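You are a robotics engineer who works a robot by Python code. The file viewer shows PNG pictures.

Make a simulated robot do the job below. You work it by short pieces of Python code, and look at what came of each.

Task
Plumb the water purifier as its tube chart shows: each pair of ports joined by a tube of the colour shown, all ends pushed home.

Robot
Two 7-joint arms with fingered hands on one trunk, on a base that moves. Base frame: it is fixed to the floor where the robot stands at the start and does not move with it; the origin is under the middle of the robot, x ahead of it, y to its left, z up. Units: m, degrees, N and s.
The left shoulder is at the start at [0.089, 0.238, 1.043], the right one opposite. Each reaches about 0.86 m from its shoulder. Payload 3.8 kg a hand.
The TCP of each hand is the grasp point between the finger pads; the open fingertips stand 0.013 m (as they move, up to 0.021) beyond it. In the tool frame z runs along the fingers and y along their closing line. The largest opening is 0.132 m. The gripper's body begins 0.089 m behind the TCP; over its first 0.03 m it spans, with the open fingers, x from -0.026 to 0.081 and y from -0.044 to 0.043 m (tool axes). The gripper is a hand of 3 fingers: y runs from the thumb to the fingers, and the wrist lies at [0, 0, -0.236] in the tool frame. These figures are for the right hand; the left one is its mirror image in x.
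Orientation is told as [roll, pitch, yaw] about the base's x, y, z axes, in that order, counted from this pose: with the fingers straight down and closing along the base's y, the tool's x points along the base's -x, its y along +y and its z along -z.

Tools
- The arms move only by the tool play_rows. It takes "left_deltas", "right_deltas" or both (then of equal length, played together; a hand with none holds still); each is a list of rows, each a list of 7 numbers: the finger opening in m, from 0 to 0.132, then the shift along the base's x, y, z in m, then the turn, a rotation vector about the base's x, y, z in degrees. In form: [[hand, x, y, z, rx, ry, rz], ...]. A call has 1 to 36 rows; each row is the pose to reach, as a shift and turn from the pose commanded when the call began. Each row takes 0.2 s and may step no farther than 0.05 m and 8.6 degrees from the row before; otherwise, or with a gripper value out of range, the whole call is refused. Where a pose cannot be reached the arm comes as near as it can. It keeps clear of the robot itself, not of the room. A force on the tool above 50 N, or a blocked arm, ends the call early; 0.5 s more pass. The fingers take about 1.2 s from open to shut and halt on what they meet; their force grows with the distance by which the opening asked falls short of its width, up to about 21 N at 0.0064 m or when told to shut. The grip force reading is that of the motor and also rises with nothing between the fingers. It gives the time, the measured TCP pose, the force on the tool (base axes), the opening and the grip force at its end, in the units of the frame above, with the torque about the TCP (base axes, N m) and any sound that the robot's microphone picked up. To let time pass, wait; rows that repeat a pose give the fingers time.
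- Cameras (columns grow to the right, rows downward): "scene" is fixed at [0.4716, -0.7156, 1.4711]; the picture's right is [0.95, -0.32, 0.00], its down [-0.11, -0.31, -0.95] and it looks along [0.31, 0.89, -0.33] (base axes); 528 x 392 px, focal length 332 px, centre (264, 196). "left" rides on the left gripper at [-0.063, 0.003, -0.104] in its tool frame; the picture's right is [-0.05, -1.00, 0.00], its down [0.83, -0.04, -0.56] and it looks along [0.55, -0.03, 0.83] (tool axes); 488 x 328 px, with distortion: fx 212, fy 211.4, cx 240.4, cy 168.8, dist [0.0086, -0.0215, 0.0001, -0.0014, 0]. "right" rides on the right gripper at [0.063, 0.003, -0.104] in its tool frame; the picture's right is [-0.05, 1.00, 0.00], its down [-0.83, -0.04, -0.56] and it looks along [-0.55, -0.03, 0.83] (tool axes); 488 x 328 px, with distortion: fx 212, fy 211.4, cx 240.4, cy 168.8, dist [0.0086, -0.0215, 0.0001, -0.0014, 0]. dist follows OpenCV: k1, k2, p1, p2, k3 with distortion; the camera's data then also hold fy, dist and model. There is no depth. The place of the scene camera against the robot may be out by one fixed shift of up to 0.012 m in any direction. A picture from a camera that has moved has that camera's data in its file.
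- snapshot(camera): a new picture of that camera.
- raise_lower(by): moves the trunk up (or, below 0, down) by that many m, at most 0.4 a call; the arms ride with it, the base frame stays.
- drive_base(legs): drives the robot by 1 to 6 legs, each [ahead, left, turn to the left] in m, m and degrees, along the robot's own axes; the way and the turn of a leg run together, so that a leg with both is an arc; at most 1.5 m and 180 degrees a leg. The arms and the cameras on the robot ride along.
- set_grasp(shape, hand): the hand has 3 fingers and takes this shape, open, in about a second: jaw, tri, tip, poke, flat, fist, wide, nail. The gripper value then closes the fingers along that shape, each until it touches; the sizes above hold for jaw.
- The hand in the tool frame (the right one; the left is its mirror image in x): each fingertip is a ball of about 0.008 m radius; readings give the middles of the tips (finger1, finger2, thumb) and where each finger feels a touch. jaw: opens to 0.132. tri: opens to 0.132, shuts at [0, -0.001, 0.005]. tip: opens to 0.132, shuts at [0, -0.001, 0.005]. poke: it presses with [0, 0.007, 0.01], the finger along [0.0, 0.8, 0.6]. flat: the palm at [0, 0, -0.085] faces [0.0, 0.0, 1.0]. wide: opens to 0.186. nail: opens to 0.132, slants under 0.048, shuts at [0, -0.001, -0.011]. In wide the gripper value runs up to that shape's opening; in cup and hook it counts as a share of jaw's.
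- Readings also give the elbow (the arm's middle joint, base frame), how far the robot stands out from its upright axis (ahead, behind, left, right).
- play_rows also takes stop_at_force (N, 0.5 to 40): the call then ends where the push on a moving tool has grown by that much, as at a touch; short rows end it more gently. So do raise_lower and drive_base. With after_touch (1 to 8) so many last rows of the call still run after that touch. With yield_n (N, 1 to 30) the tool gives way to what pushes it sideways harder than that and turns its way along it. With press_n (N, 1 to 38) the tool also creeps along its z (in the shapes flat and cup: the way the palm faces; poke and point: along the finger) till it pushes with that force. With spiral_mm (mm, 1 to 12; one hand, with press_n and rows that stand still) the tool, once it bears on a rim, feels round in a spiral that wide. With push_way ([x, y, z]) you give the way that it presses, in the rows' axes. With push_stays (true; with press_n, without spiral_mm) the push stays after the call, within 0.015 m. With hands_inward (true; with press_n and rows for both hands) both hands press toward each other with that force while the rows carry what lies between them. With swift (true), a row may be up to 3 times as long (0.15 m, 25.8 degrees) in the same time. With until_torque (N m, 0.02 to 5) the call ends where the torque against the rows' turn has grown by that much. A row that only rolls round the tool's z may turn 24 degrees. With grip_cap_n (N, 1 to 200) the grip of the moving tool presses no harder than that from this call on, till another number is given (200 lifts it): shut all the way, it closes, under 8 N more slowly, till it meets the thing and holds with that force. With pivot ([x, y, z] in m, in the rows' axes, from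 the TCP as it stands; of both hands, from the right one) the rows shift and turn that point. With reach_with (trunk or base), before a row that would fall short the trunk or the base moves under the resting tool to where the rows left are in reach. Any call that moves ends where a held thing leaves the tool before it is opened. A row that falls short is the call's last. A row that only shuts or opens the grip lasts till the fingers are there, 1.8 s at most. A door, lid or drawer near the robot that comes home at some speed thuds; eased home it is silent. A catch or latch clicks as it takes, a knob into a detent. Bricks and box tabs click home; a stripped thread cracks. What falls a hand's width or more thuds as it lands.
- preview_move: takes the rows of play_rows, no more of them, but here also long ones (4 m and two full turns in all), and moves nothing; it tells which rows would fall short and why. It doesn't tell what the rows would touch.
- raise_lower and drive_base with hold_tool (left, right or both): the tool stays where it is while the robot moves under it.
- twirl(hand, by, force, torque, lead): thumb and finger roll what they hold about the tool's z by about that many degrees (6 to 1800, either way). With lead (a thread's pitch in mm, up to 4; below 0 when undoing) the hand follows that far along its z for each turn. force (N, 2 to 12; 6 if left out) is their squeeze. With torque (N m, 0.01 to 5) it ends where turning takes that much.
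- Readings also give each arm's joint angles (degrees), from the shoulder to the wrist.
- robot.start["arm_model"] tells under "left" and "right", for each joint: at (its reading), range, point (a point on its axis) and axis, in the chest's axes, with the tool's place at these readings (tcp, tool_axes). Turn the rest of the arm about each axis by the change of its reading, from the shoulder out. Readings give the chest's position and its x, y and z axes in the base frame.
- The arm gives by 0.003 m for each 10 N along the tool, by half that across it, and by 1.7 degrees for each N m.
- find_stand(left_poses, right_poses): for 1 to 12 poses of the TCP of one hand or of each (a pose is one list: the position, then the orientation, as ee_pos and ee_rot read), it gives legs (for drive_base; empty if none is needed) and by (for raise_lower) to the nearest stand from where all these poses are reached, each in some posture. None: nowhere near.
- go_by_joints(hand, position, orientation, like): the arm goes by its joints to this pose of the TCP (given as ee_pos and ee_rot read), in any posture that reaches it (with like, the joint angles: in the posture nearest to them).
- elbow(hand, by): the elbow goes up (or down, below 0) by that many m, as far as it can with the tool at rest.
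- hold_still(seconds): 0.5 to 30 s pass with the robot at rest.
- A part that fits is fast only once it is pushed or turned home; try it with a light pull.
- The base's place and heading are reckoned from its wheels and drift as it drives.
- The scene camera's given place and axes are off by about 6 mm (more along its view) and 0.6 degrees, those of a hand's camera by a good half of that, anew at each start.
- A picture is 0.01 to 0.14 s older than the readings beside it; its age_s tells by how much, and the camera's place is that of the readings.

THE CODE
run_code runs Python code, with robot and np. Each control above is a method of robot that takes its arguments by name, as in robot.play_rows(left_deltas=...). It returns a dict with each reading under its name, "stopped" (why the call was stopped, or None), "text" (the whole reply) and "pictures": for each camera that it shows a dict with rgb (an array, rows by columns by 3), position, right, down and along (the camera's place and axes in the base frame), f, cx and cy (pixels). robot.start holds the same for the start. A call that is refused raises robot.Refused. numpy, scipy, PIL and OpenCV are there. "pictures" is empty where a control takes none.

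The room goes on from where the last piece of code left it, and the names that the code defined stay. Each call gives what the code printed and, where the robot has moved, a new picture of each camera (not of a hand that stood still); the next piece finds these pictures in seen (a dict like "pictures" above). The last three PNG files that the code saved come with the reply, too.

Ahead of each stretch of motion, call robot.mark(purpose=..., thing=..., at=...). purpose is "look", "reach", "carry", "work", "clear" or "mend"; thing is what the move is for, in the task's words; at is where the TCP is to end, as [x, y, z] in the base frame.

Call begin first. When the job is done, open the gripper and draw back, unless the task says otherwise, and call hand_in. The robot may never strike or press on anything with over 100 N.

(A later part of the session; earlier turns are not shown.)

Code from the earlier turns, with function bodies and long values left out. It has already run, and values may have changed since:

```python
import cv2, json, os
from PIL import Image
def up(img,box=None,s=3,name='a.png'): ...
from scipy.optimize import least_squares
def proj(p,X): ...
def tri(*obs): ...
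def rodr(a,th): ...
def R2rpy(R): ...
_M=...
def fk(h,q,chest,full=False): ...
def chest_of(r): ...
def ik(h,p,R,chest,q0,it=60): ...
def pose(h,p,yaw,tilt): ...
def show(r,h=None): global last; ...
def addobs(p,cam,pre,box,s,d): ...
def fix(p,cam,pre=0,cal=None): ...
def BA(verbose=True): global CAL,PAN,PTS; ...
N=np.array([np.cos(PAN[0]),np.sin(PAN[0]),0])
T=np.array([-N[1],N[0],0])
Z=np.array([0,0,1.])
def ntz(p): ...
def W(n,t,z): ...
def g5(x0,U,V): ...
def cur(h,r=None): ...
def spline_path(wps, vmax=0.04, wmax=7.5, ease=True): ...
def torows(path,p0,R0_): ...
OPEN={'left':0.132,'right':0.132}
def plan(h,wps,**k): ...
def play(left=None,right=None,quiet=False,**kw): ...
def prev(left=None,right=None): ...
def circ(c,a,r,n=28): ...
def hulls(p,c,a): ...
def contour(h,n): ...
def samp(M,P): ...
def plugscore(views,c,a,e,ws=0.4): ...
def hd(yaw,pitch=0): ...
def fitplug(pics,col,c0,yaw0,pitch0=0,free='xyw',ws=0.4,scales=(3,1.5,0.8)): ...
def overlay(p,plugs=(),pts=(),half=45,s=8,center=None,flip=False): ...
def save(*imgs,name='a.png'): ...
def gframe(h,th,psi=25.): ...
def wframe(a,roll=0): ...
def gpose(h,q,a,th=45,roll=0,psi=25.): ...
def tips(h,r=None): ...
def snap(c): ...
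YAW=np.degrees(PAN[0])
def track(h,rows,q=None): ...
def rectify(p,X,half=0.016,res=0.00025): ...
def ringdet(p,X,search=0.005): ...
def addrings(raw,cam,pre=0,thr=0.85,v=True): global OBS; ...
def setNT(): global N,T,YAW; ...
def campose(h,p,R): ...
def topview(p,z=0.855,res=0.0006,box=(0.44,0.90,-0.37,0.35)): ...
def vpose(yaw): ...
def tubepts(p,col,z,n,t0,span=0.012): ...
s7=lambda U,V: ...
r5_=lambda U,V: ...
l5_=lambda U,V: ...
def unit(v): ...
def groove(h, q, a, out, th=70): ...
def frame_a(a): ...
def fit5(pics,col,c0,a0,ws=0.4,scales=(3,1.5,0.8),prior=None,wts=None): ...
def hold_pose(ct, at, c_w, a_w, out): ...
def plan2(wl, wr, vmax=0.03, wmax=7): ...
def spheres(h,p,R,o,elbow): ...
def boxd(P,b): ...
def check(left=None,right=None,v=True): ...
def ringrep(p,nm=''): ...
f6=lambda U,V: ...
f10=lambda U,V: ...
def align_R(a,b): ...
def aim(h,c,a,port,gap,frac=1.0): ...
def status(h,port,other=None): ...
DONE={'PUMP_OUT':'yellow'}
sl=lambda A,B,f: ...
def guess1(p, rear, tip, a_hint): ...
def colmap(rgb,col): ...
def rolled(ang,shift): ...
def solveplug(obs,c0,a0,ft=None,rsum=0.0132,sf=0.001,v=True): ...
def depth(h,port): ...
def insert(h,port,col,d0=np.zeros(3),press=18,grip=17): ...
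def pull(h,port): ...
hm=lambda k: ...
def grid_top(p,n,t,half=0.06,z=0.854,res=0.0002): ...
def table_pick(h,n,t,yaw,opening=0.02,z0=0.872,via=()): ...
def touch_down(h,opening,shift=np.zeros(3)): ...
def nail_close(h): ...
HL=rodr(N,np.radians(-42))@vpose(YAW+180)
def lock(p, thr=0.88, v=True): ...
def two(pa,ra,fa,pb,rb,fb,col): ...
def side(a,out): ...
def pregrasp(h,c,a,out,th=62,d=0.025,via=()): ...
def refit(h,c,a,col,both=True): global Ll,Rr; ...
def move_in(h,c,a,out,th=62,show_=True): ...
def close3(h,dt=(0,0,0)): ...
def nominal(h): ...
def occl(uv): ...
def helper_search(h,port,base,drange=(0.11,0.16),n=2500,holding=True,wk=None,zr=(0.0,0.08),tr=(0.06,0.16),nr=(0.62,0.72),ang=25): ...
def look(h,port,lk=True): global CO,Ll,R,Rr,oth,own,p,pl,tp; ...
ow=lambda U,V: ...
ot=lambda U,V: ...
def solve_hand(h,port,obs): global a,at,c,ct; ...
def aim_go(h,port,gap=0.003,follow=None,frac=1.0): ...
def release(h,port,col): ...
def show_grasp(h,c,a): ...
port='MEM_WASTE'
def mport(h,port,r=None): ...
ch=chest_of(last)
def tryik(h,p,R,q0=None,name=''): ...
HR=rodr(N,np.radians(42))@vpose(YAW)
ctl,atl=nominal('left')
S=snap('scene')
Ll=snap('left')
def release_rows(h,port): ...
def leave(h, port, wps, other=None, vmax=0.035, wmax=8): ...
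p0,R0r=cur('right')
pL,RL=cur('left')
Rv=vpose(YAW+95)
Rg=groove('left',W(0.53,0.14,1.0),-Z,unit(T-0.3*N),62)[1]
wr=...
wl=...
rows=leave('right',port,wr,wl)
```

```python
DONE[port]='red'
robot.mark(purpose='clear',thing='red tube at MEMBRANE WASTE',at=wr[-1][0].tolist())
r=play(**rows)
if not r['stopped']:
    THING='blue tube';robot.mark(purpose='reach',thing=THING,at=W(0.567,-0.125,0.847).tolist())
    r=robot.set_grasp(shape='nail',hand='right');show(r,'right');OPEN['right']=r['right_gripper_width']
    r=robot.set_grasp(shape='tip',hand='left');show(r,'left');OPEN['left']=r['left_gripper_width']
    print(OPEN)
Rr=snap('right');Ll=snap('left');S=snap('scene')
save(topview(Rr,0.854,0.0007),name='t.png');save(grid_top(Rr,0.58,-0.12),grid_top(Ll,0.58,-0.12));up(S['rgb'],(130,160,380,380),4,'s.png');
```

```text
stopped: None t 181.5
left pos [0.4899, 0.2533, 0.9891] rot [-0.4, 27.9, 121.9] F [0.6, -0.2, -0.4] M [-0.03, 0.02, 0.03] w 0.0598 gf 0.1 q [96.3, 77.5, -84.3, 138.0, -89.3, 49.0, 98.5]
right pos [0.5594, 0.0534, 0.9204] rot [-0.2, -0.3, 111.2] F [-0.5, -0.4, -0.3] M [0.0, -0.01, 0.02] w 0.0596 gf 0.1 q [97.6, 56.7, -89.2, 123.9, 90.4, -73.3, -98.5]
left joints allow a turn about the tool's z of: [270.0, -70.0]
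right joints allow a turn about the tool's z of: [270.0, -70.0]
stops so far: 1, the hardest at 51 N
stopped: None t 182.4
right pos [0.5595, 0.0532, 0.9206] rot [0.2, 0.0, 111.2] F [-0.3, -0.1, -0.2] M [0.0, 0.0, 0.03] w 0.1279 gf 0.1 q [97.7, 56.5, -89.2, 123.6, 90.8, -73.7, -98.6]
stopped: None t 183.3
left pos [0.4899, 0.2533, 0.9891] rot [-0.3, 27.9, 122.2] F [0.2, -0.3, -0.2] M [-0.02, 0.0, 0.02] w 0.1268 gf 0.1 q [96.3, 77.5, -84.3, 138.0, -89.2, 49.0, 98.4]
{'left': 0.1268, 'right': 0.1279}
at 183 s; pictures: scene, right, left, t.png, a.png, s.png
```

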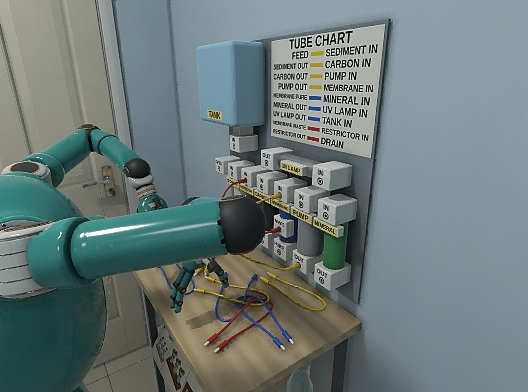

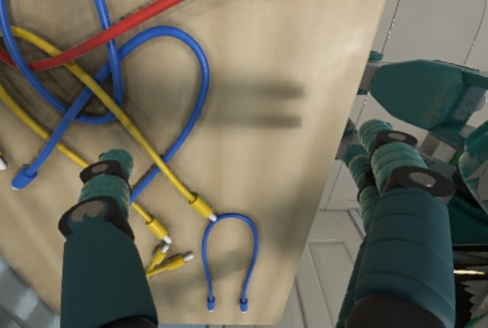

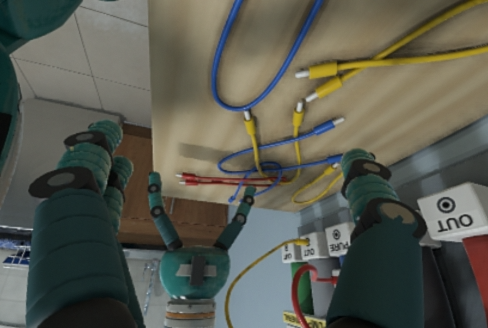

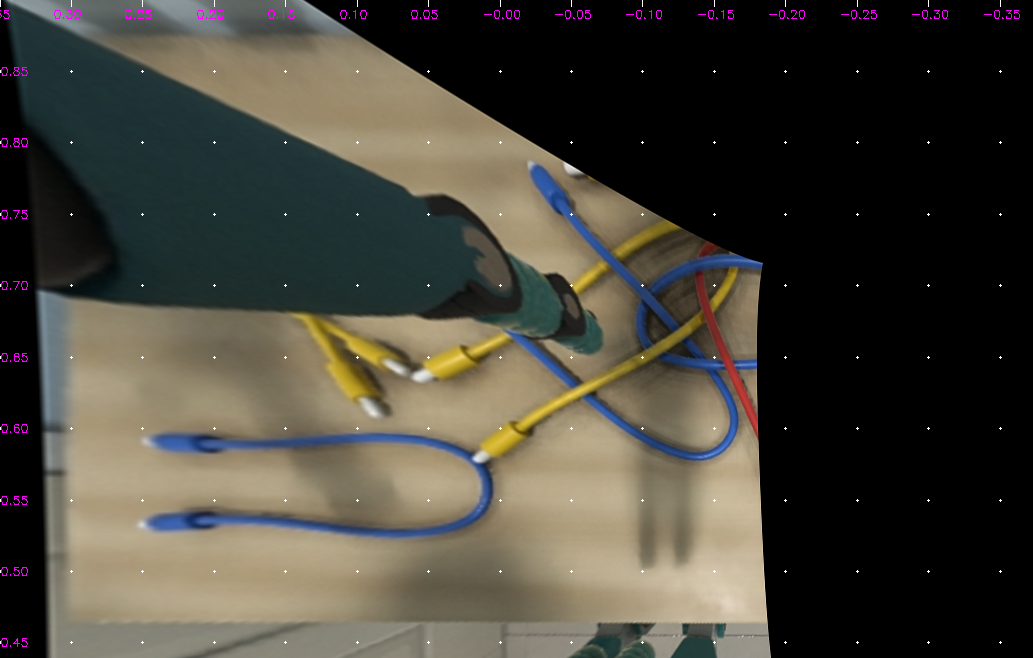

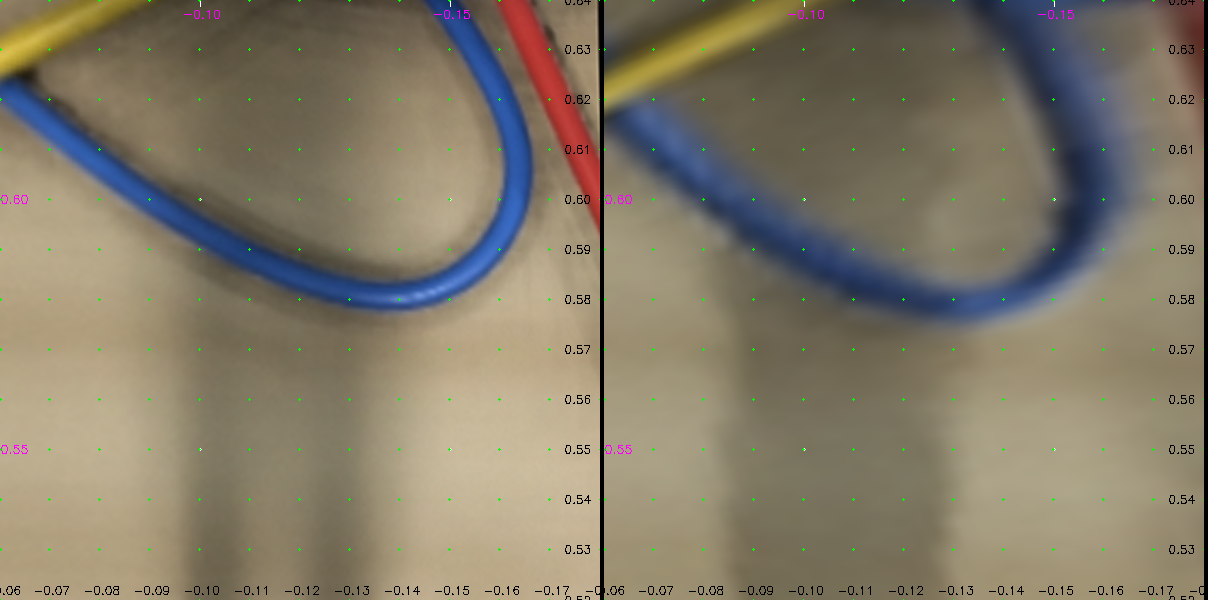

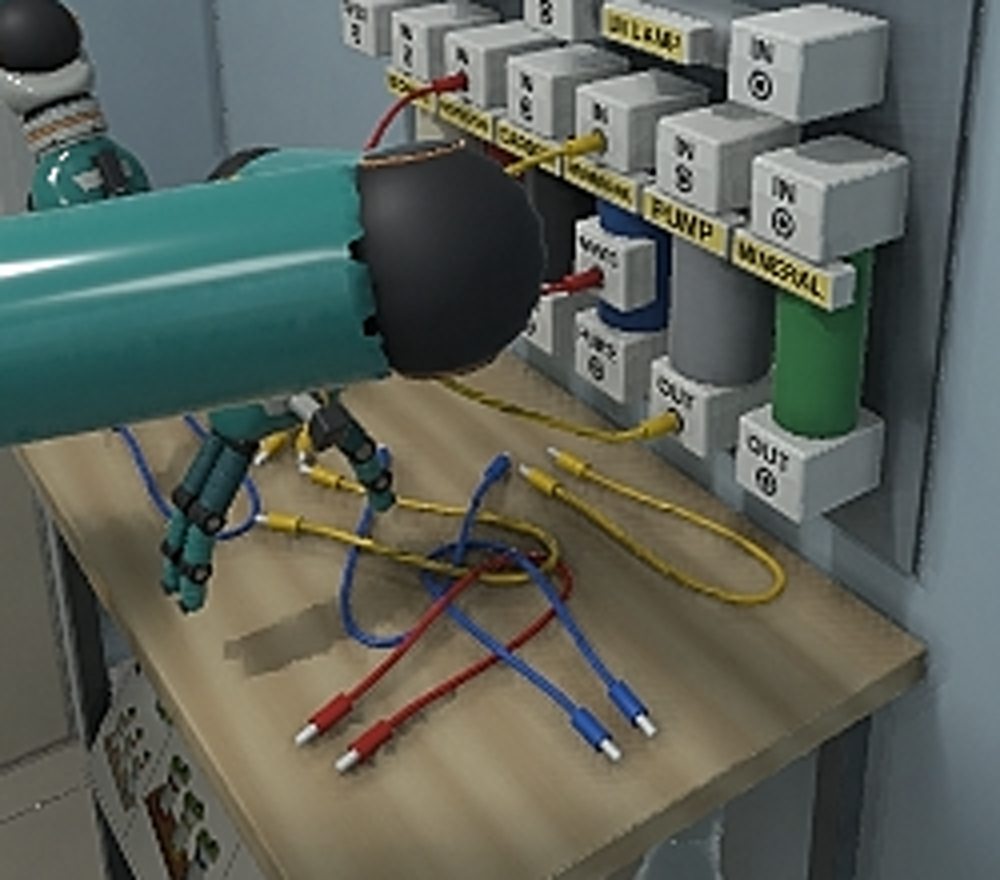

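```python
RL_=vpose(YAW+100);g=W(0.581,-0.139,0.872)
robot.mark(purpose='reach',thing=THING,at=W(0.581,-0.139,0.847).tolist())
rows=plan('right',[(W(0.572,-0.125,0.905),RL_,0.045),(g+Z*0.012,RL_,0.022),(g,RL_,0.02)],vmax=0.012)
check(right=rows);r=play(right=rows)
Rr=snap('right');print([ntz(t) for t in tips('right')])
save(grid_top(Rr,0.58,-0.14,half=0.04,res=0.00015))
```

```text
right end q [  92.   59.  -93.  118.   85.  -69. -111.] ok True min|j6| 69.0 {'table': (0.021, 'kn', 7)} {'table': (0.008, 'tip', 7)}
rows 8 hand-hand (0.158, 'tip', 'kn', 0) TCP dist max/end 0.278 0.278
stopped: None t 185.4
right pos [0.5976, 0.0254, 0.8705] rot [0.1, -0.3, 115.6] F [-0.7, -0.1, 0.0] M [0.01, 0.03, -0.02] w 0.0261 gf 2.8 q [92.6, 59.3, -93.4, 118.4, 85.8, -68.5, -111.2]
right joints allow a turn about the tool's z of: [280.0, -60.0]
stops so far: 1, the hardest at 51 N
[array([ 0.5661, -0.1533,  0.8824]), array([ 0.5628, -0.1303,  0.8817]), array([ 0.6073, -0.1349,  0.8828])]
at 186 s; pictures: scene, right, left, a.png
```

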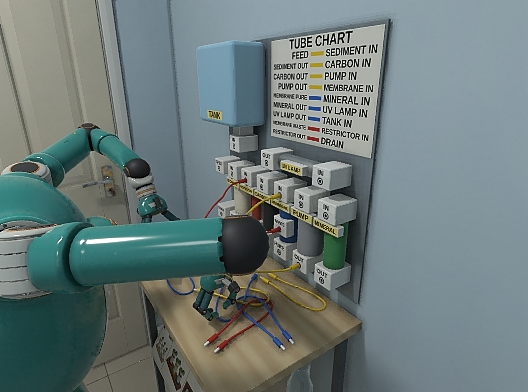

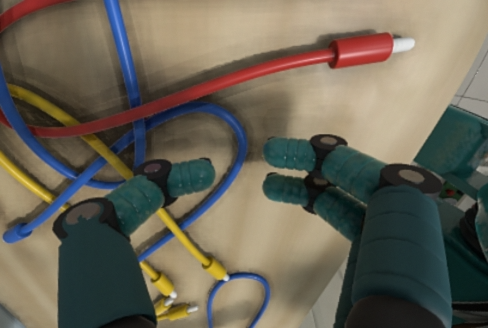

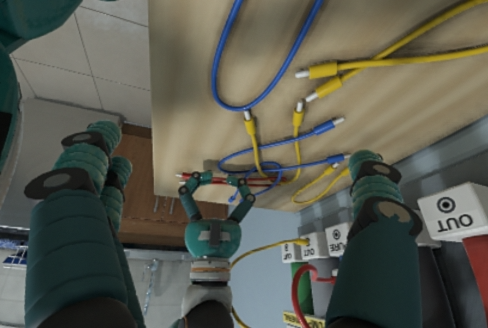

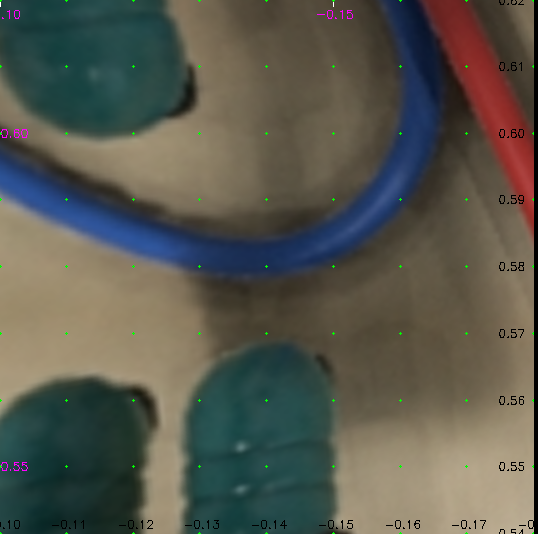

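```python
r=touch_down('right',0.018,W(0,0,0));nail_close('right')
```

```text
stopped: stopped in row 6 (right hand): the force on the tool changed by as much as was asked; the commanded pose now lies on the row's line, as far along as the tool got t 187.8
right pos [0.5964, 0.0246, 0.8468] rot [0.0, -0.3, 115.6] F [0.3, 0.2, 0.6] M [-0.01, 0.01, -0.03] w 0.0188 gf 0.0 q [90.0, 57.8, -94.5, 116.9, 82.8, -67.0, -110.7]
right joints allow a turn about the tool's z of: [280.0, -60.0]
stops so far: 1, the hardest at 51 N
stopped in row 6 (right hand): the force on the tool changed by as much as was asked; the commanded pose now lies on the row's line, as far along as the tool got
[array([ 0.566 , -0.1545,  0.8576]), array([ 0.5621, -0.1304,  0.8581]), array([ 0.5975, -0.1357,  0.8586])]
stopped: None t 189.1
right pos [0.5972, 0.0252, 0.8476] rot [0.0, -0.3, 115.6] F [-1.5, -1.0, 8.4] M [-0.04, -0.01, -0.04] w 0.0 gf 4.5 q [90.1, 57.8, -94.4, 117.0, 82.9, -67.1, -110.7]
left_mean force: [-0.25, -0.15, 0.02]
right_mean force: [-0.55, -0.83, 5.86]
right_touch: [[0.0117, 0.0064, -0.0017], [-0.0117, 0.0049, -0.0017], [0.0023, -0.005, -0.0012]]
right joints allow a turn about the tool's z of: [280.0, -60.0]
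stops so far: 1, the hardest at 51 N
[[0.0127, 0.0067, -0.0086], [-0.0114, 0.0044, -0.009], [0.0001, -0.0102, -0.0096]]
at 189 s; pictures: scene, right
```

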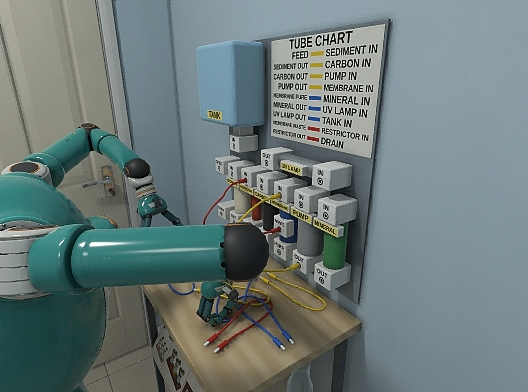

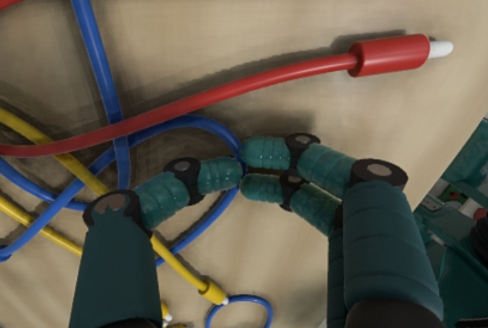

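```python
p0,R0r=cur('right')
robot.mark(purpose='carry',thing=THING,at=W(0.55,-0.15,1.19).tolist())
wp=[(W(0.572,-0.137,0.885),R0r,0),(W(0.53,-0.135,0.94),R0r,0),(W(0.515,-0.14,1.02),sl(R0r,HR,0.15),0)]
rows=[[0,0,0,0.006,0,0,0],[0,0,0,0.014,0,0,0]]+[r_ for r_ in plan('right',wp,vmax=0.02) if r_[3]>0.02]
check(right=rows);r=prev(right=rows)
if 'every row' in r['text']: r=play(right=rows,grip_cap_n=6)
```

```text
right end q [105.  73. -82. 130. 111. -77. -99.] ok True min|j6| 68.0 {'table': (0.003, 'kn', 0)} {'table': (-0.01, 'tip', 0)}
rows 12 hand-hand (0.185, 'tip', 'kn', 7) TCP dist max/end 0.286 0.253
12 rows: every row is in reach
right fingertips at the last pose, as now bent (base frame): [[0.53, -0.008, 1.027], [0.528, 0.016, 1.028], [0.545, 0.007, 1.027]]
stopped: None t 191.9
right pos [0.5327, 0.0056, 1.019] rot [5.4, -4.8, 101.2] F [1.1, 0.1, -1.4] M [0.01, 0.02, 0.01] w 0.0 gf 5.8 q [104.2, 73.0, -81.5, 130.3, 110.7, -77.3, -98.6]
right joints allow a turn about the tool's z of: [300.0, -70.0]
stops so far: 1, the hardest at 51 N
at 192 s; pictures: scene, right
```

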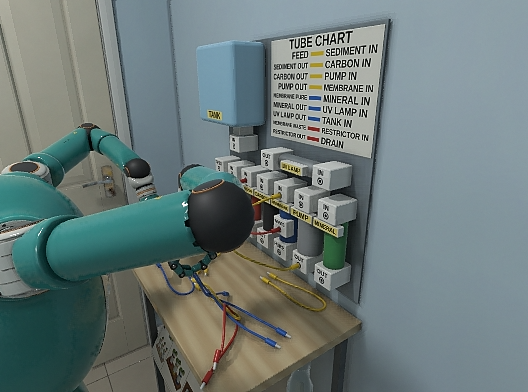

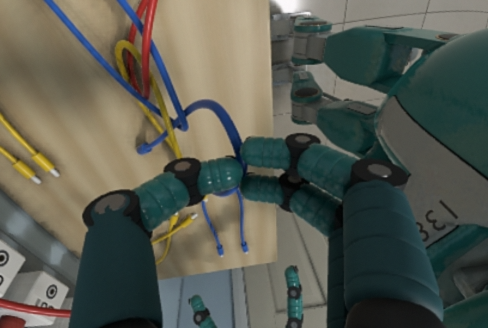

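```python
Rr=snap('right');Ll=snap('left');S=snap('scene')
up(S['rgb'],(150,230,340,392),6,'s.png');up(Ll['rgb'],(100,30,400,300),4,'l.png');up(Rr['rgb'],(20,0,320,270),4,'r.png');
```

```text
at 194 s; pictures: s.png, l.png, r.png
```

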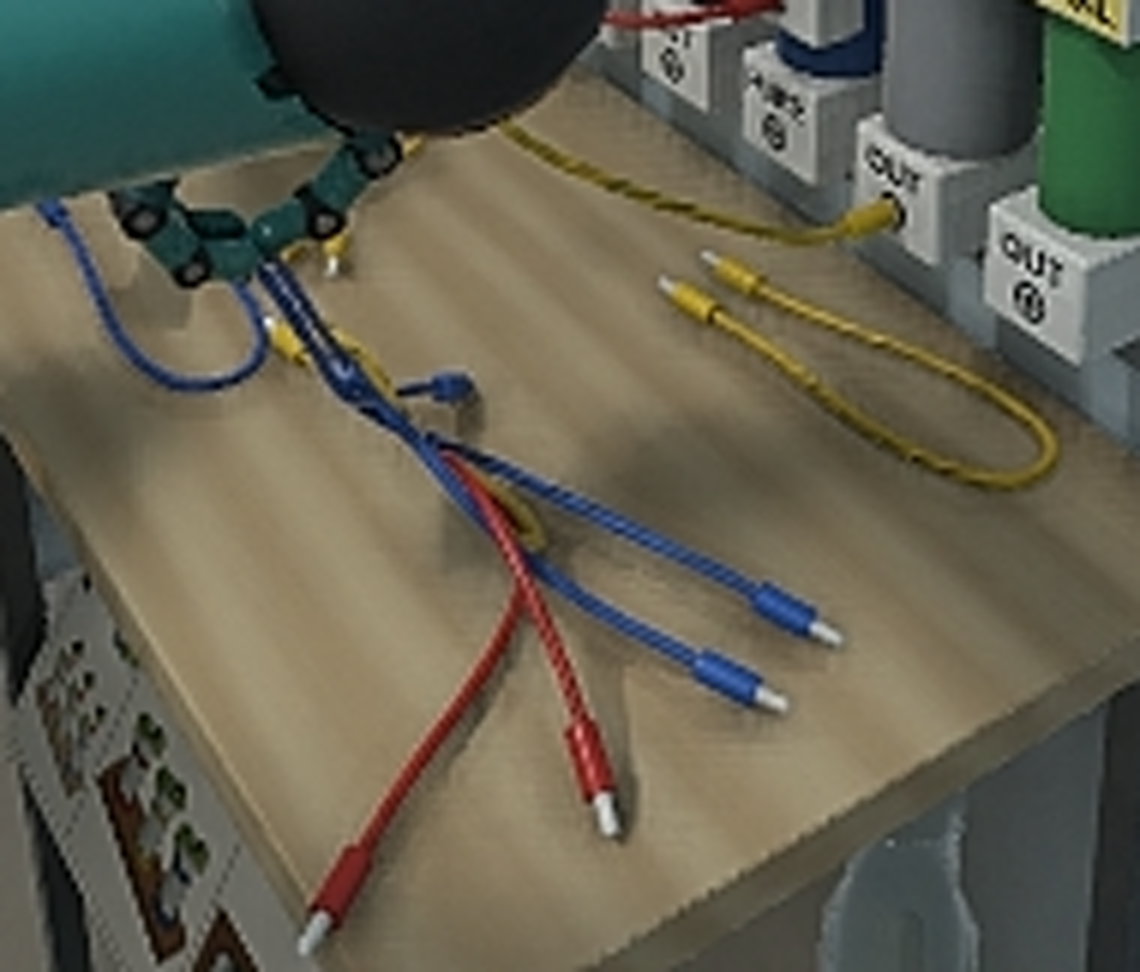

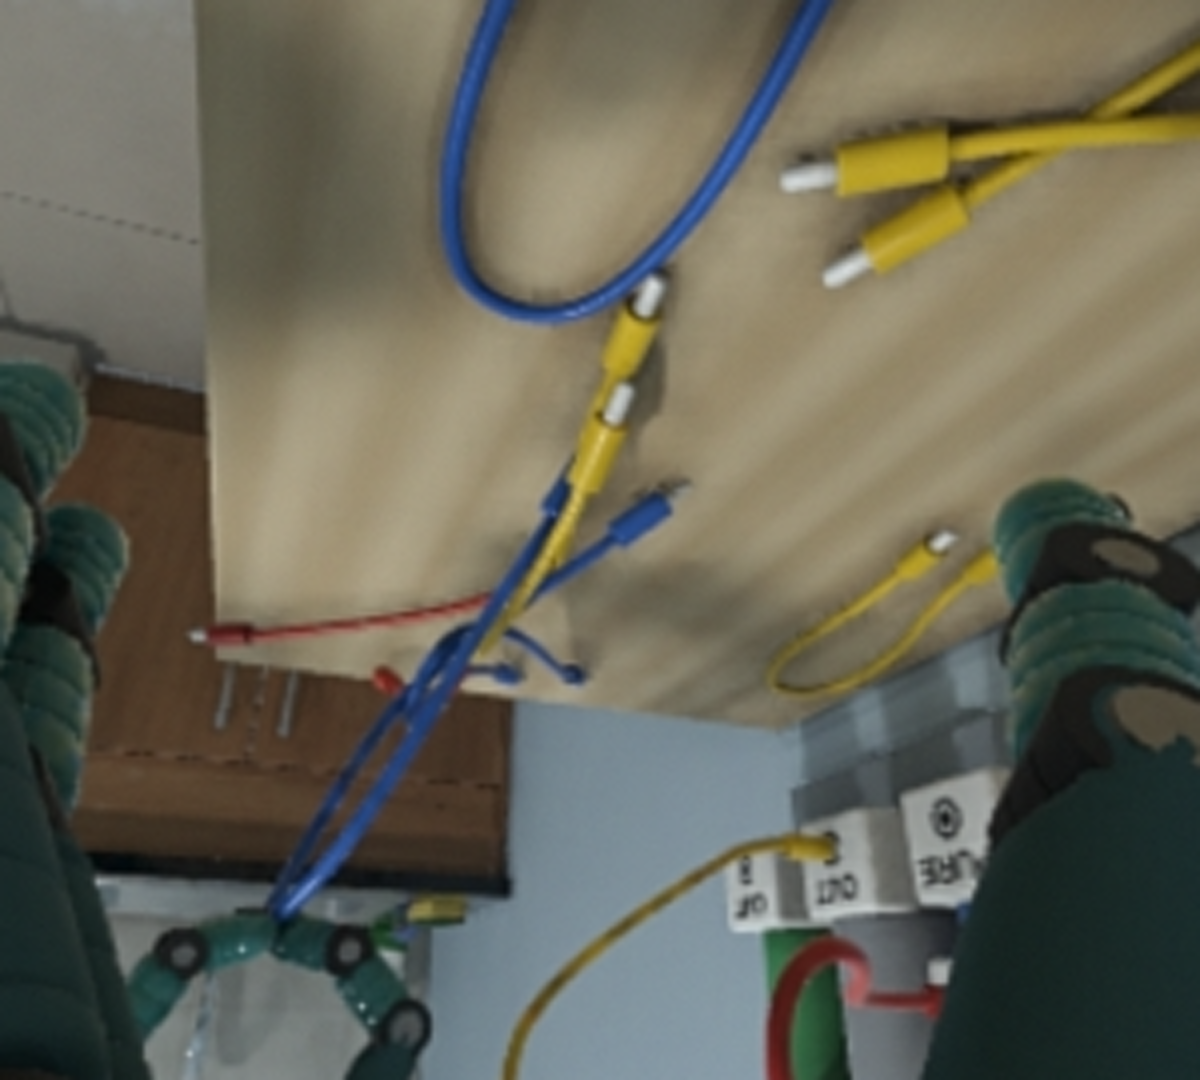

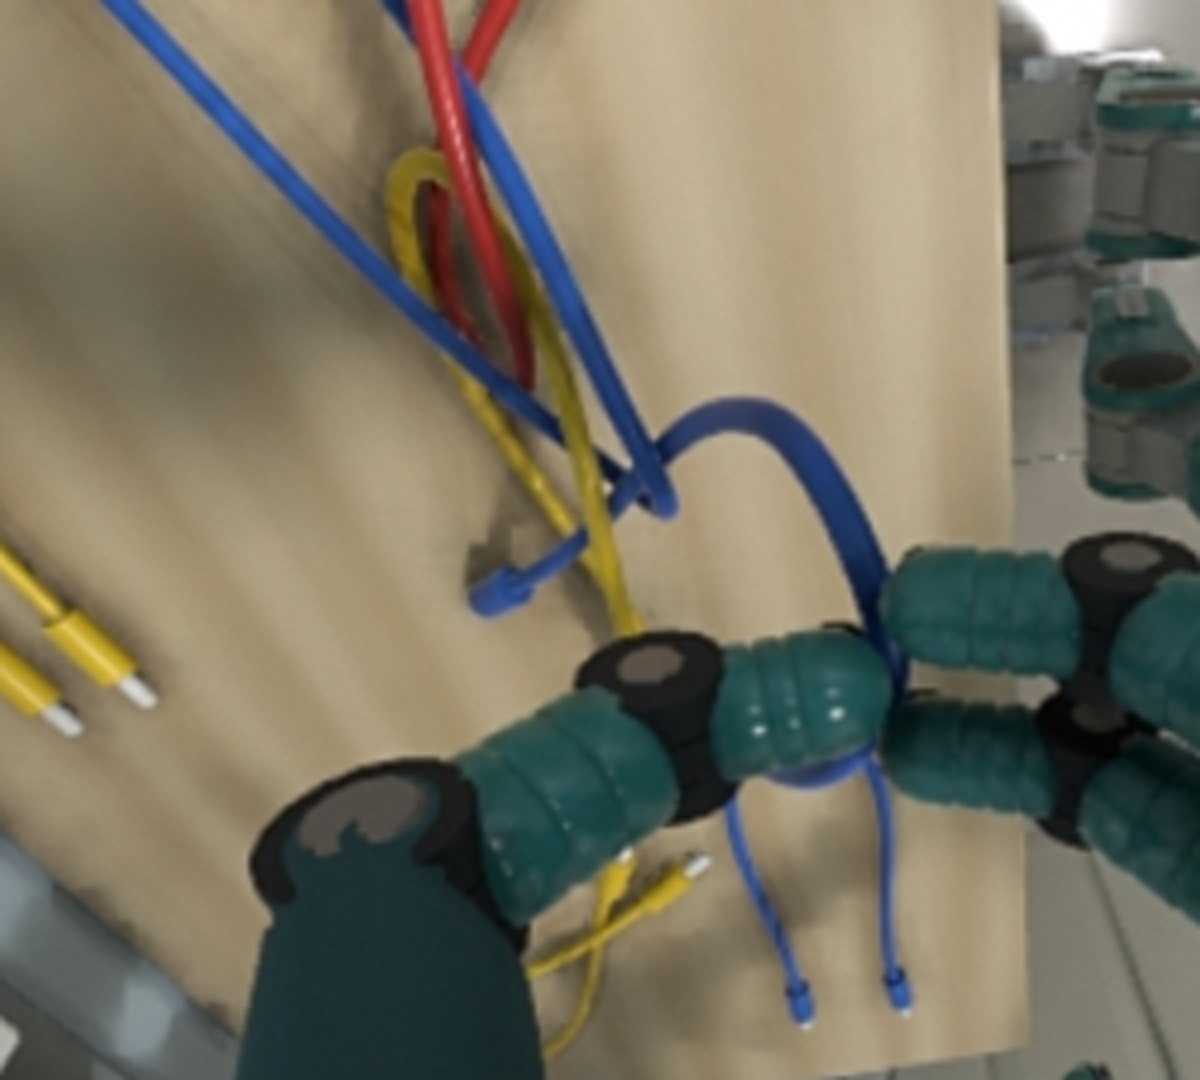

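```python
p0,R0r=cur('right')
rows=plan('right',[(W(0.535,-0.10,1.06),sl(R0r,HR,0.2),0),(W(0.555,-0.08,1.125),sl(R0r,HR,0.5),0)],vmax=0.015)
check(right=rows);r=prev(right=rows)
if 'every row' in r['text']: r=play(right=rows)
Rr=snap('right');Ll=snap('left');S=snap('scene')
up(S['rgb'],(150,200,340,392),5,'s.png');up(Ll['rgb'],(100,30,400,328),3,'l.png');
```

```text
right end q [110.  72. -77. 113. 133. -74. -72.] ok True min|j6| 74.0 {} {}
rows 10 hand-hand (0.167, 'kn', 'kn', 3) TCP dist max/end 0.248 0.234
10 rows: every row is in reach
right fingertips at the last pose, as now bent (base frame): [[0.547, 0.064, 1.133], [0.562, 0.083, 1.137], [0.567, 0.067, 1.13]]
stopped: None t 198.3
right pos [0.5569, 0.0741, 1.1249] rot [24.7, -9.7, 58.0] F [-0.6, 0.7, -1.2] M [-0.02, 0.02, 0.02] w 0.0 gf 6.1 q [110.7, 72.4, -78.0, 113.1, 132.8, -74.1, -71.9]
right joints allow a turn about the tool's z of: [270.0, -110.0]
stops so far: 1, the hardest at 51 N
at 199 s; pictures: scene, right, s.png, l.png
```

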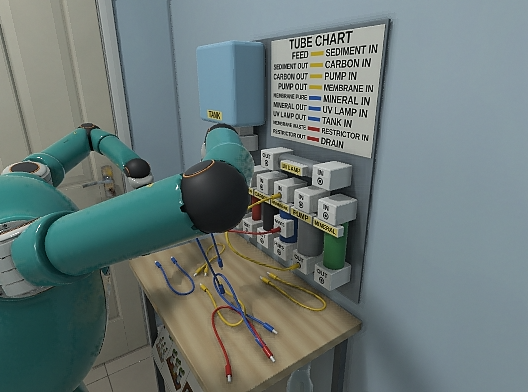

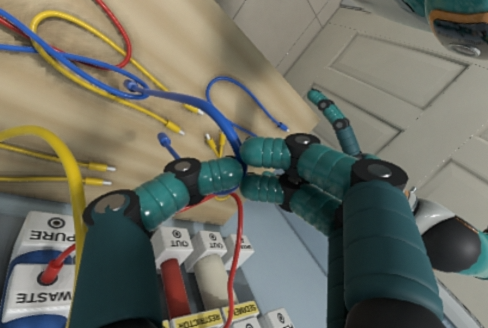

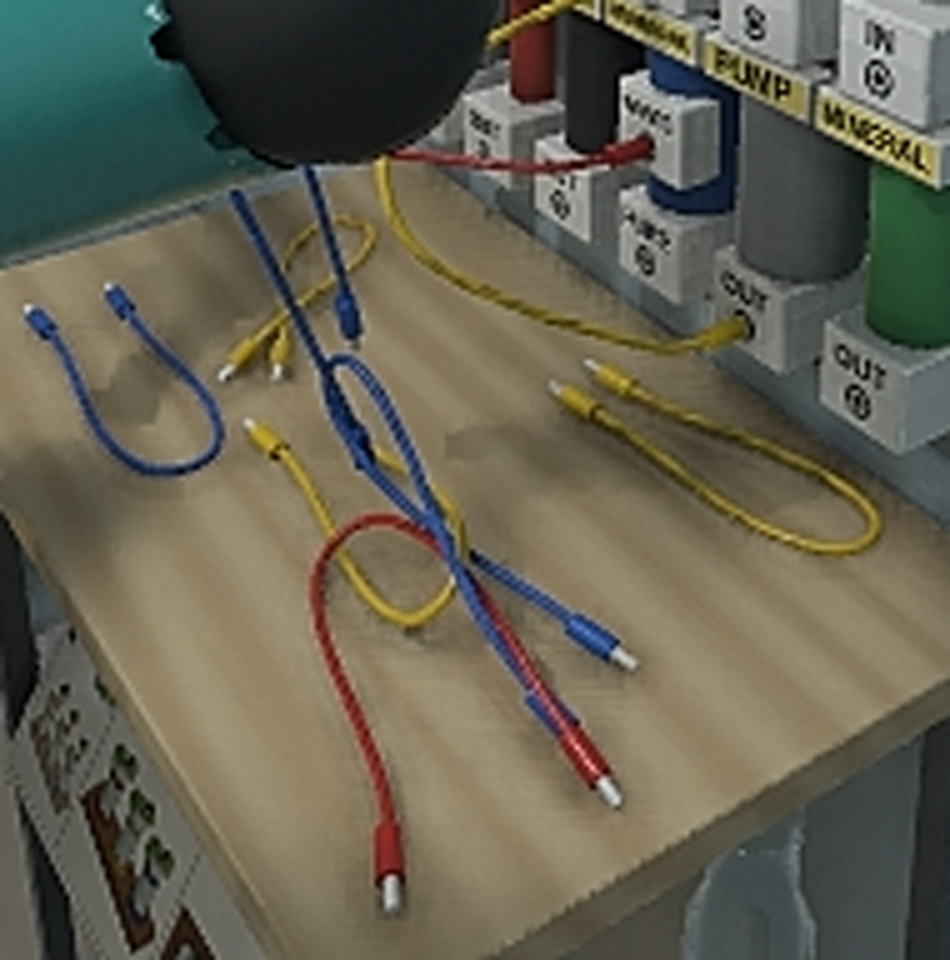

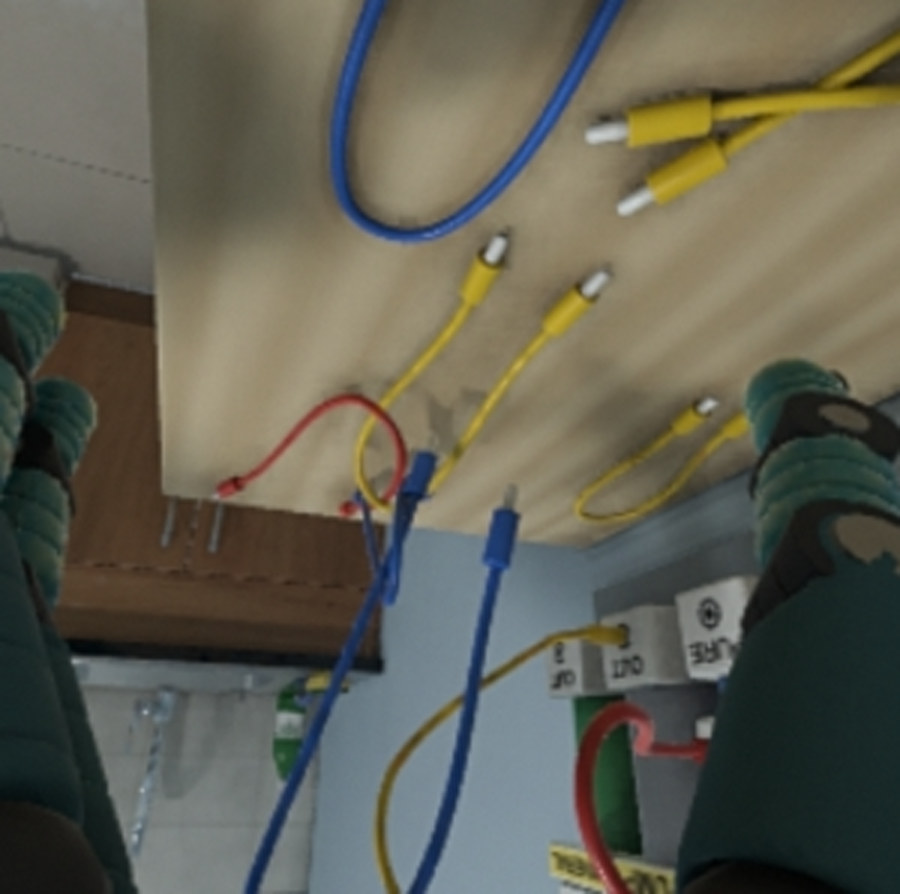

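```python
rows=plan('right',[(W(0.56,-0.105,1.205),HR,0)],vmax=0.015,wmax=7)
check(right=rows);r=prev(right=rows)
if 'every row' in r['text']: r=play(right=rows)
Rr=snap('right');Ll=snap('left');S=snap('scene')
up(S['rgb'],(150,200,340,392),5,'s.png');up(Ll['rgb'],(100,30,400,328),3,'l.png');
```

```text
right end q [115.  89. -78. 116. 144. -64. -40.] ok True min|j6| 64.0 {} {}
rows 8 hand-hand (0.19, 'body', 'kn', 0) TCP dist max/end 0.305 0.305
8 rows: every row is in reach
right fingertips at the last pose, as now bent (base frame): [[0.556, 0.048, 1.216], [0.579, 0.054, 1.214], [0.571, 0.039, 1.206]]
stopped: None t 201.6
right pos [0.5678, 0.0525, 1.2048] rot [41.9, 0.1, 16.1] F [-1.0, 0.1, -0.6] M [0.0, 0.04, -0.01] w 0.0 gf 5.9 q [114.5, 88.2, -77.5, 116.2, 143.7, -64.5, -39.6]
right joints allow a turn about the tool's z of: [230.0, -140.0]
stops so far: 1, the hardest at 51 N
at 202 s; pictures: scene, right, s.png, l.png
```

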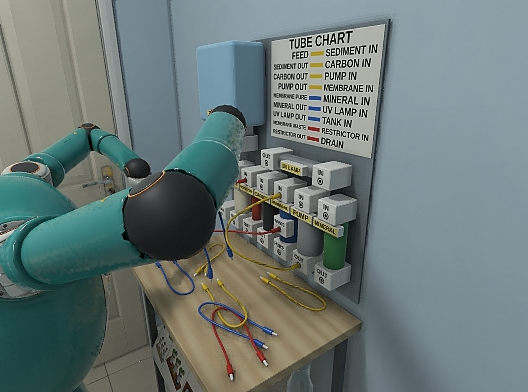

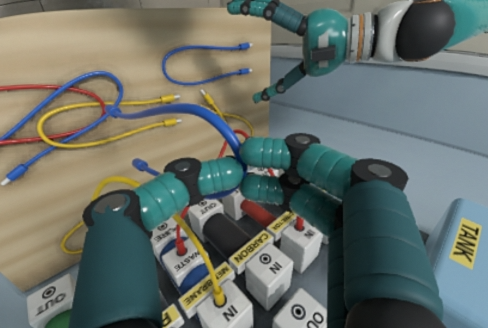

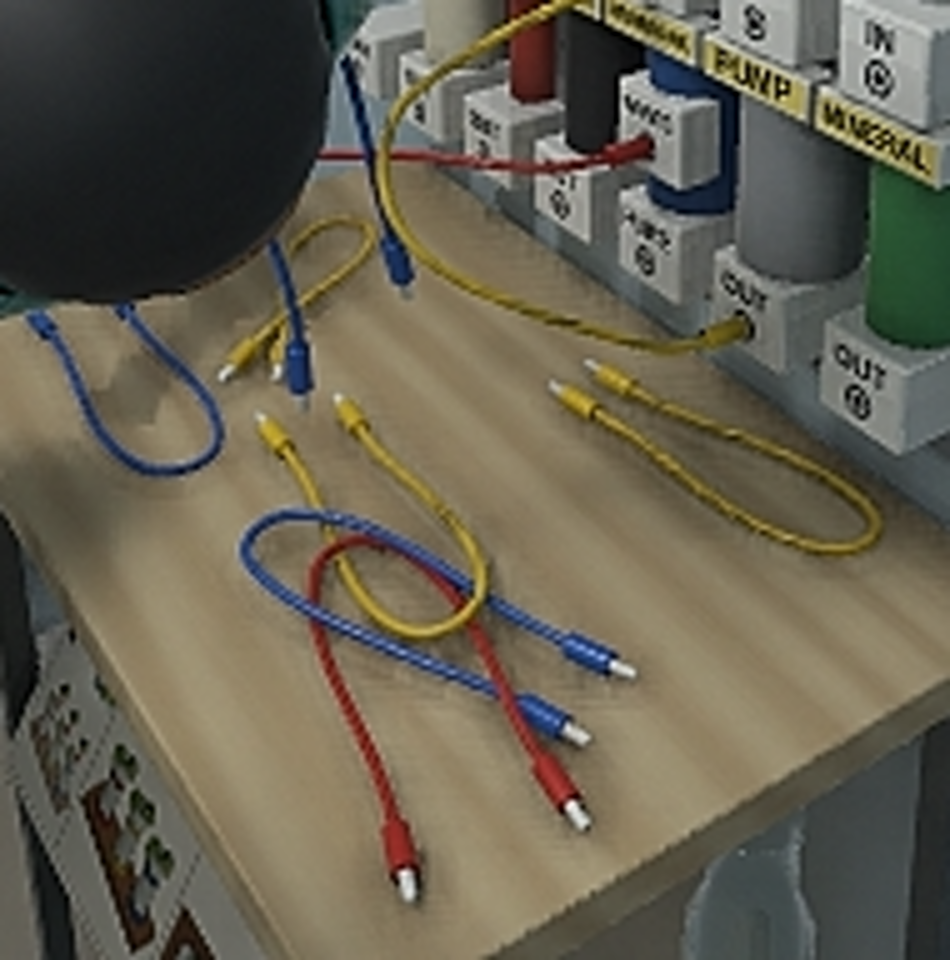

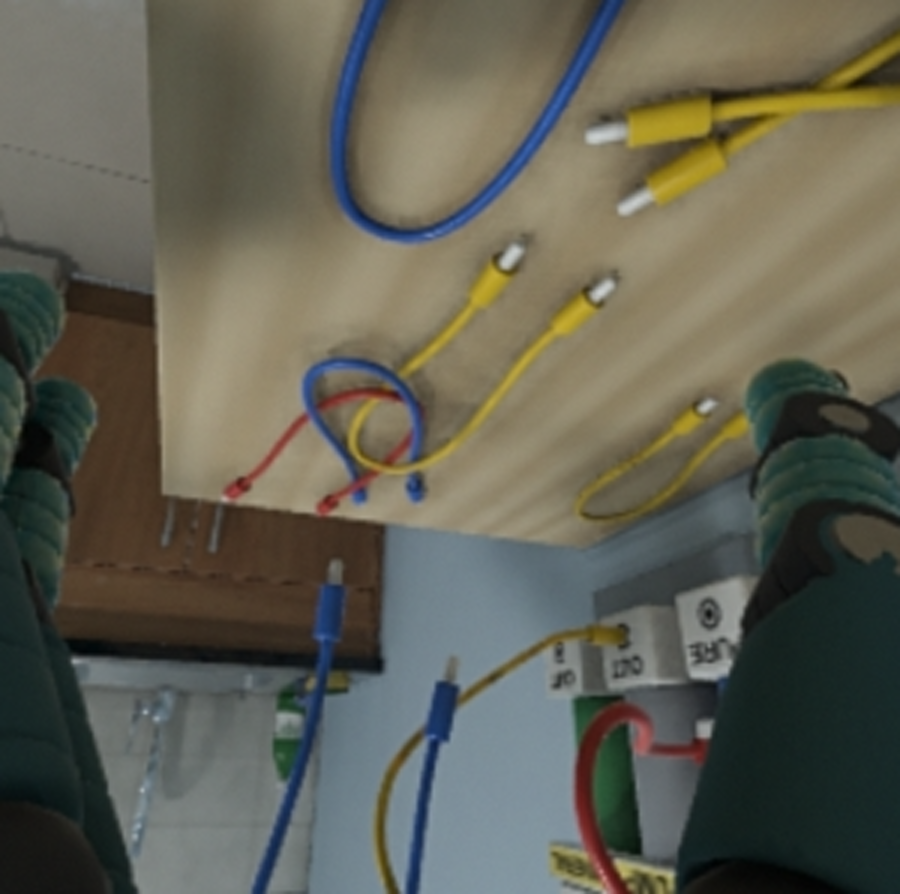

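```python
Rr=snap('right');Ll=snap('left');S=snap('scene')
def fit_loop(pa,pb,col,pics,x0=None,L=0.40,excl=None):
    # smooth curve between two seated sleeves, fitted to the tube's colour in several views
    A,B=PTS[pa]-N*0.026,PTS[pb]-N*0.026;u=np.linspace(0,1,40)[:,None]
    from scipy.special import comb
    from scipy.ndimage import distance_transform_edt,map_coordinates
    def cv(x):
        C=[A,A-N*abs(x[0]),*(W(*x[2+3*i:5+3*i]) for i in range(3)),B-N*abs(x[1]),B];return sum(comb(6,i)*u**i*(1-u)**(6-i)*C[i] for i in range(7))
    D=[distance_transform_edt(colmap(p['rgb'],col)<0.35) for p in pics]
    def res(x):
        P=cv(x);o=[]
        for p,d in zip(pics,D):
            uv=proj(p,P);ok=(uv[:,0]>1)&(uv[:,0]<d.shape[1]-2)&(uv[:,1]>1)&(uv[:,1]<d.shape[0]-2)&((P-p['position'])@p['along']>0.03)
            o+=list(np.where(ok,map_coordinates(d,[uv[:,1].clip(0,d.shape[0]-1),uv[:,0].clip(0,d.shape[1]-1)],order=1),0))
        return np.r_[o,(np.linalg.norm(np.diff(P,axis=0),axis=1).sum()-L)*300,(x-x0)*40]
    a_,b_=ntz(A),ntz(B)
    if x0 is None: x0=np.r_[0.07,0.07,[0.61,*(a_*0.85+b_*0.15)[1:]-[0,0.02]],[0.54,*(a_*0.5+b_*0.5)[1:]-[0,0.03]],[0.61,*(a_*0.15+b_*0.85)[1:]-[0,0.02]]]
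    x=x0
    for fs in (12,4,2): x=least_squares(res,x,loss='cauchy',f_scale=fs,x_scale=0.01).x
    P=cv(x);print(pa,pb,'len',np.linalg.norm(np.diff(P,axis=0),axis=1).sum().round(3),[ntz(q).round(3).tolist() for q in P[::5]]);return P
def draw_loops(pics,name='a.png',s=2):
    out=[]
    for p in pics:
        o=np.ascontiguousarray(cv2.resize(p['rgb'],None,fx=s,fy=s,interpolation=cv2.INTER_CUBIC))
        for P in LOOPS.values():
            for q,X in zip(proj(p,P),P):
                if (X-p['position'])@p['along']>0.03 and abs(q).max()<2000: cv2.circle(o,tuple(np.round(q*s).astype(int).tolist()),1,(255,0,255),-1)
        out.append(o)
    save(*out,name=name)
LOOPS={}
LOOPS['T4']=fit_loop('MEM_IN','PUMP_OUT','yellow',[S,Ll,Rr]);LOOPS['T8']=fit_loop('RES_IN','MEM_WASTE','red',[S,Ll,Rr])
draw_loops([Ll,Rr]);draw_loops([S],'s.png')
```

```text
MEM_IN PUMP_OUT len 4.533 [[0.777, -0.112, 1.149], [-0.106, -0.06, 0.843], [-0.225, 0.14, 0.35], [-0.023, 0.495, 0.018], [0.244, 0.876, -0.052], [0.43, 1.042, 0.123], [0.49, 0.775, 0.462], [0.527, 0.135, 0.828]]
RES_IN MEM_WASTE len 3.205 [[0.777, 0.069, 1.149], [0.229, 0.007, 0.901], [0.011, -0.111, 0.483], [-0.054, -0.224, 0.174], [-0.089, -0.294, 0.08], [-0.141, -0.302, 0.214], [-0.142, -0.246, 0.529], [0.119, -0.154, 0.896]]
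at 202 s; pictures: a.png, s.png
```

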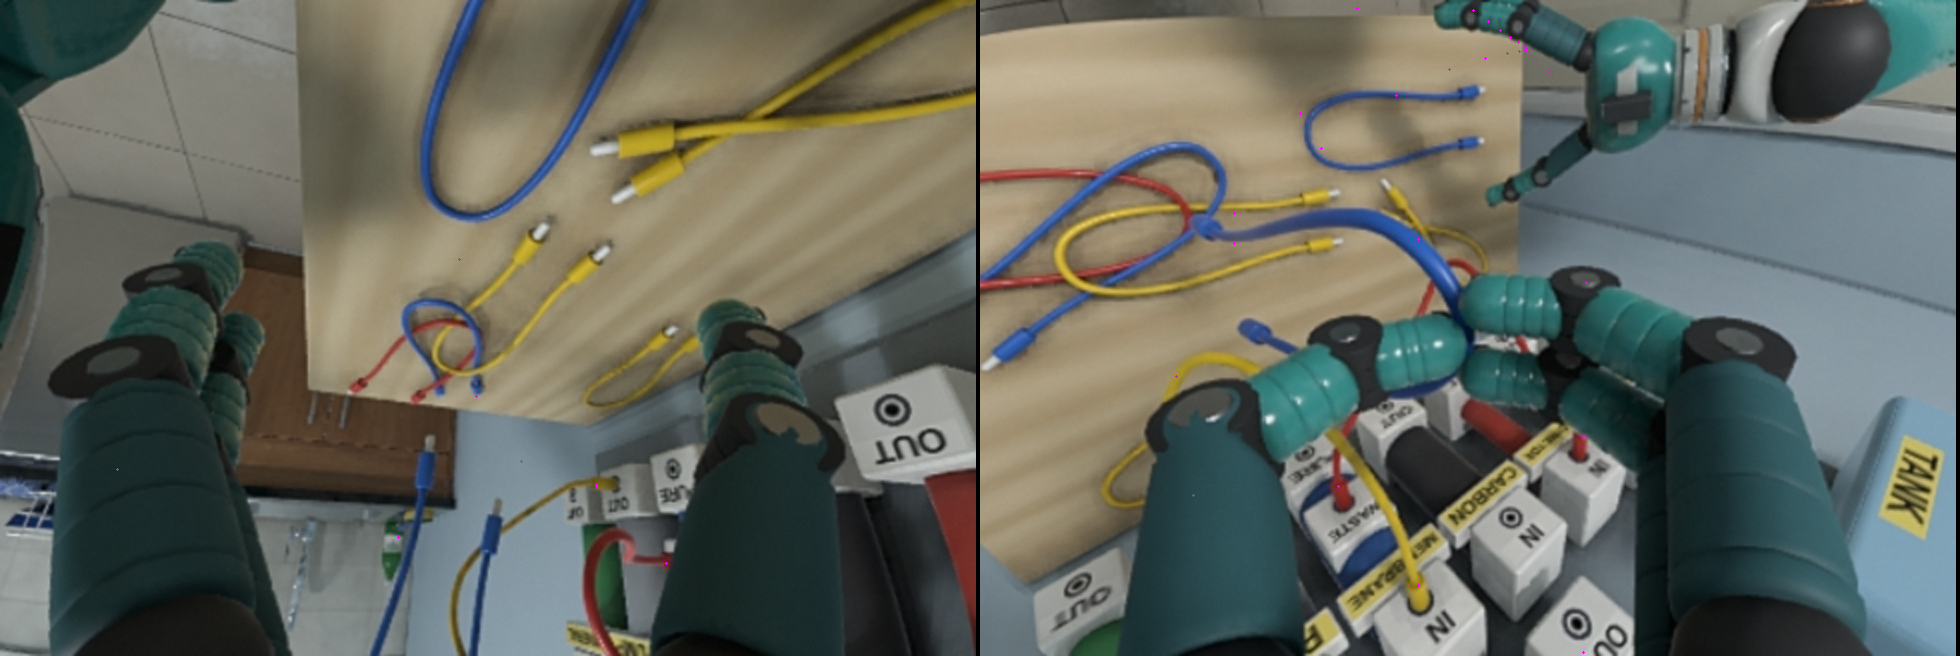

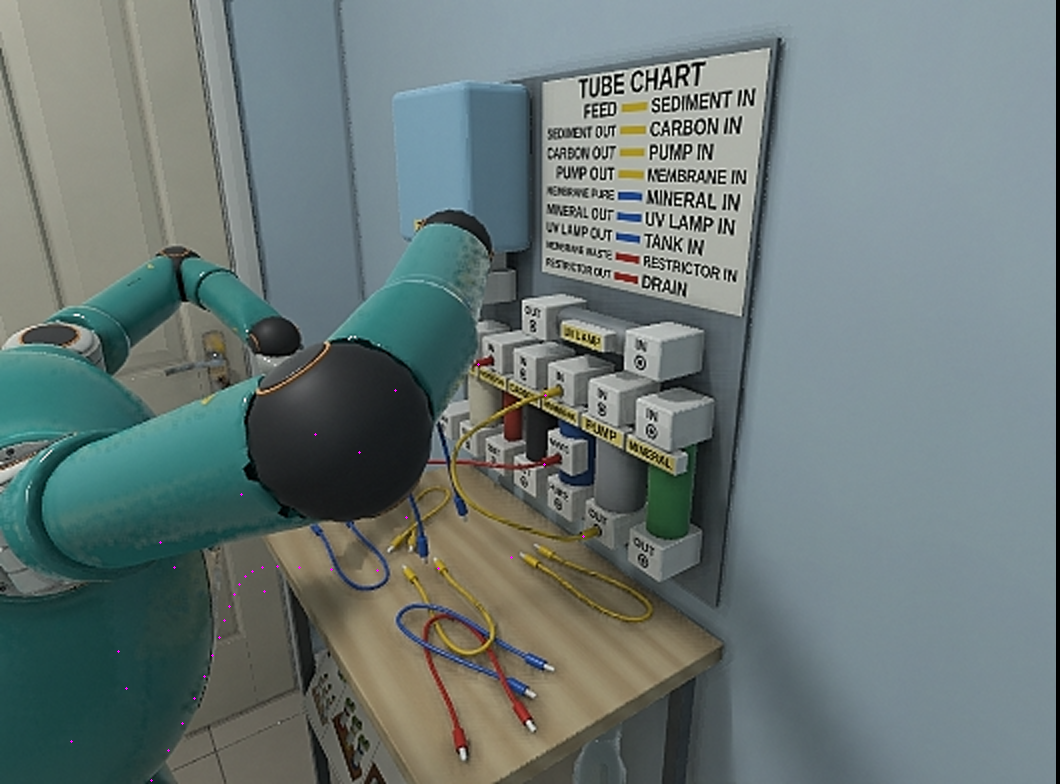

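```python
LOOPS={}
print('T4 apex',[ (ntz(x[0]),x[1]) for x in [tri((S,(227,232)),(Ll,(227.7,303)),(Rr,(112,178)))]])
lc=lambda U,V:(100+U/3,30+V/3)
cA,aA=two(Ll,lc(437,740),lc(447,685),Rr,(139.5,166),(132.5,162.5),'blue')
cB,aB=two(Ll,lc(327,640),lc(331,585),Rr,(115,114.5),(111,112.5),'blue')
print(np.linalg.norm(cA-cur('right')[0]),np.linalg.norm(cB-cur('right')[0]))
print([l for l in last['text'].split('\n') if l.startswith(('robot x','stands','chest','trunk'))])
```

```text
T4 apex [(array([ 0.6094, -0.1535,  1.0876]), [0.0172, 0.0119, 0.01])]
tri err [0.0023, 0.0023] [0.0024, 0.0024] len 0.0263 c [ 0.6305 -0.1259  1.028 ] a [ 0.2658  0.0099 -0.964 ] 0.52
tri err [0.0013, 0.0013] [0.0034, 0.0034] len 0.0267 c [ 0.5744 -0.1216  0.9848] a [ 0.0543  0.1119 -0.9922] 0.37
0.1913553624961716 0.22110270719814407
['trunk travel left (down, up): [-0.474, 0.007]', 'robot x, y, heading: [0.1906, 0.0632, 15.7]', 'stands out: [0.427, 0.28, 0.554, 0.571]', 'chest position: [0.1788, 0.0649, 1.1769]', 'chest axes: [[0.9498, 0.2694, -0.1588], [-0.2729, 0.9621, 0.0], [0.1528, 0.0433, 0.9873]]']
at 202 s; pictures: none, as the robot has not moved
```

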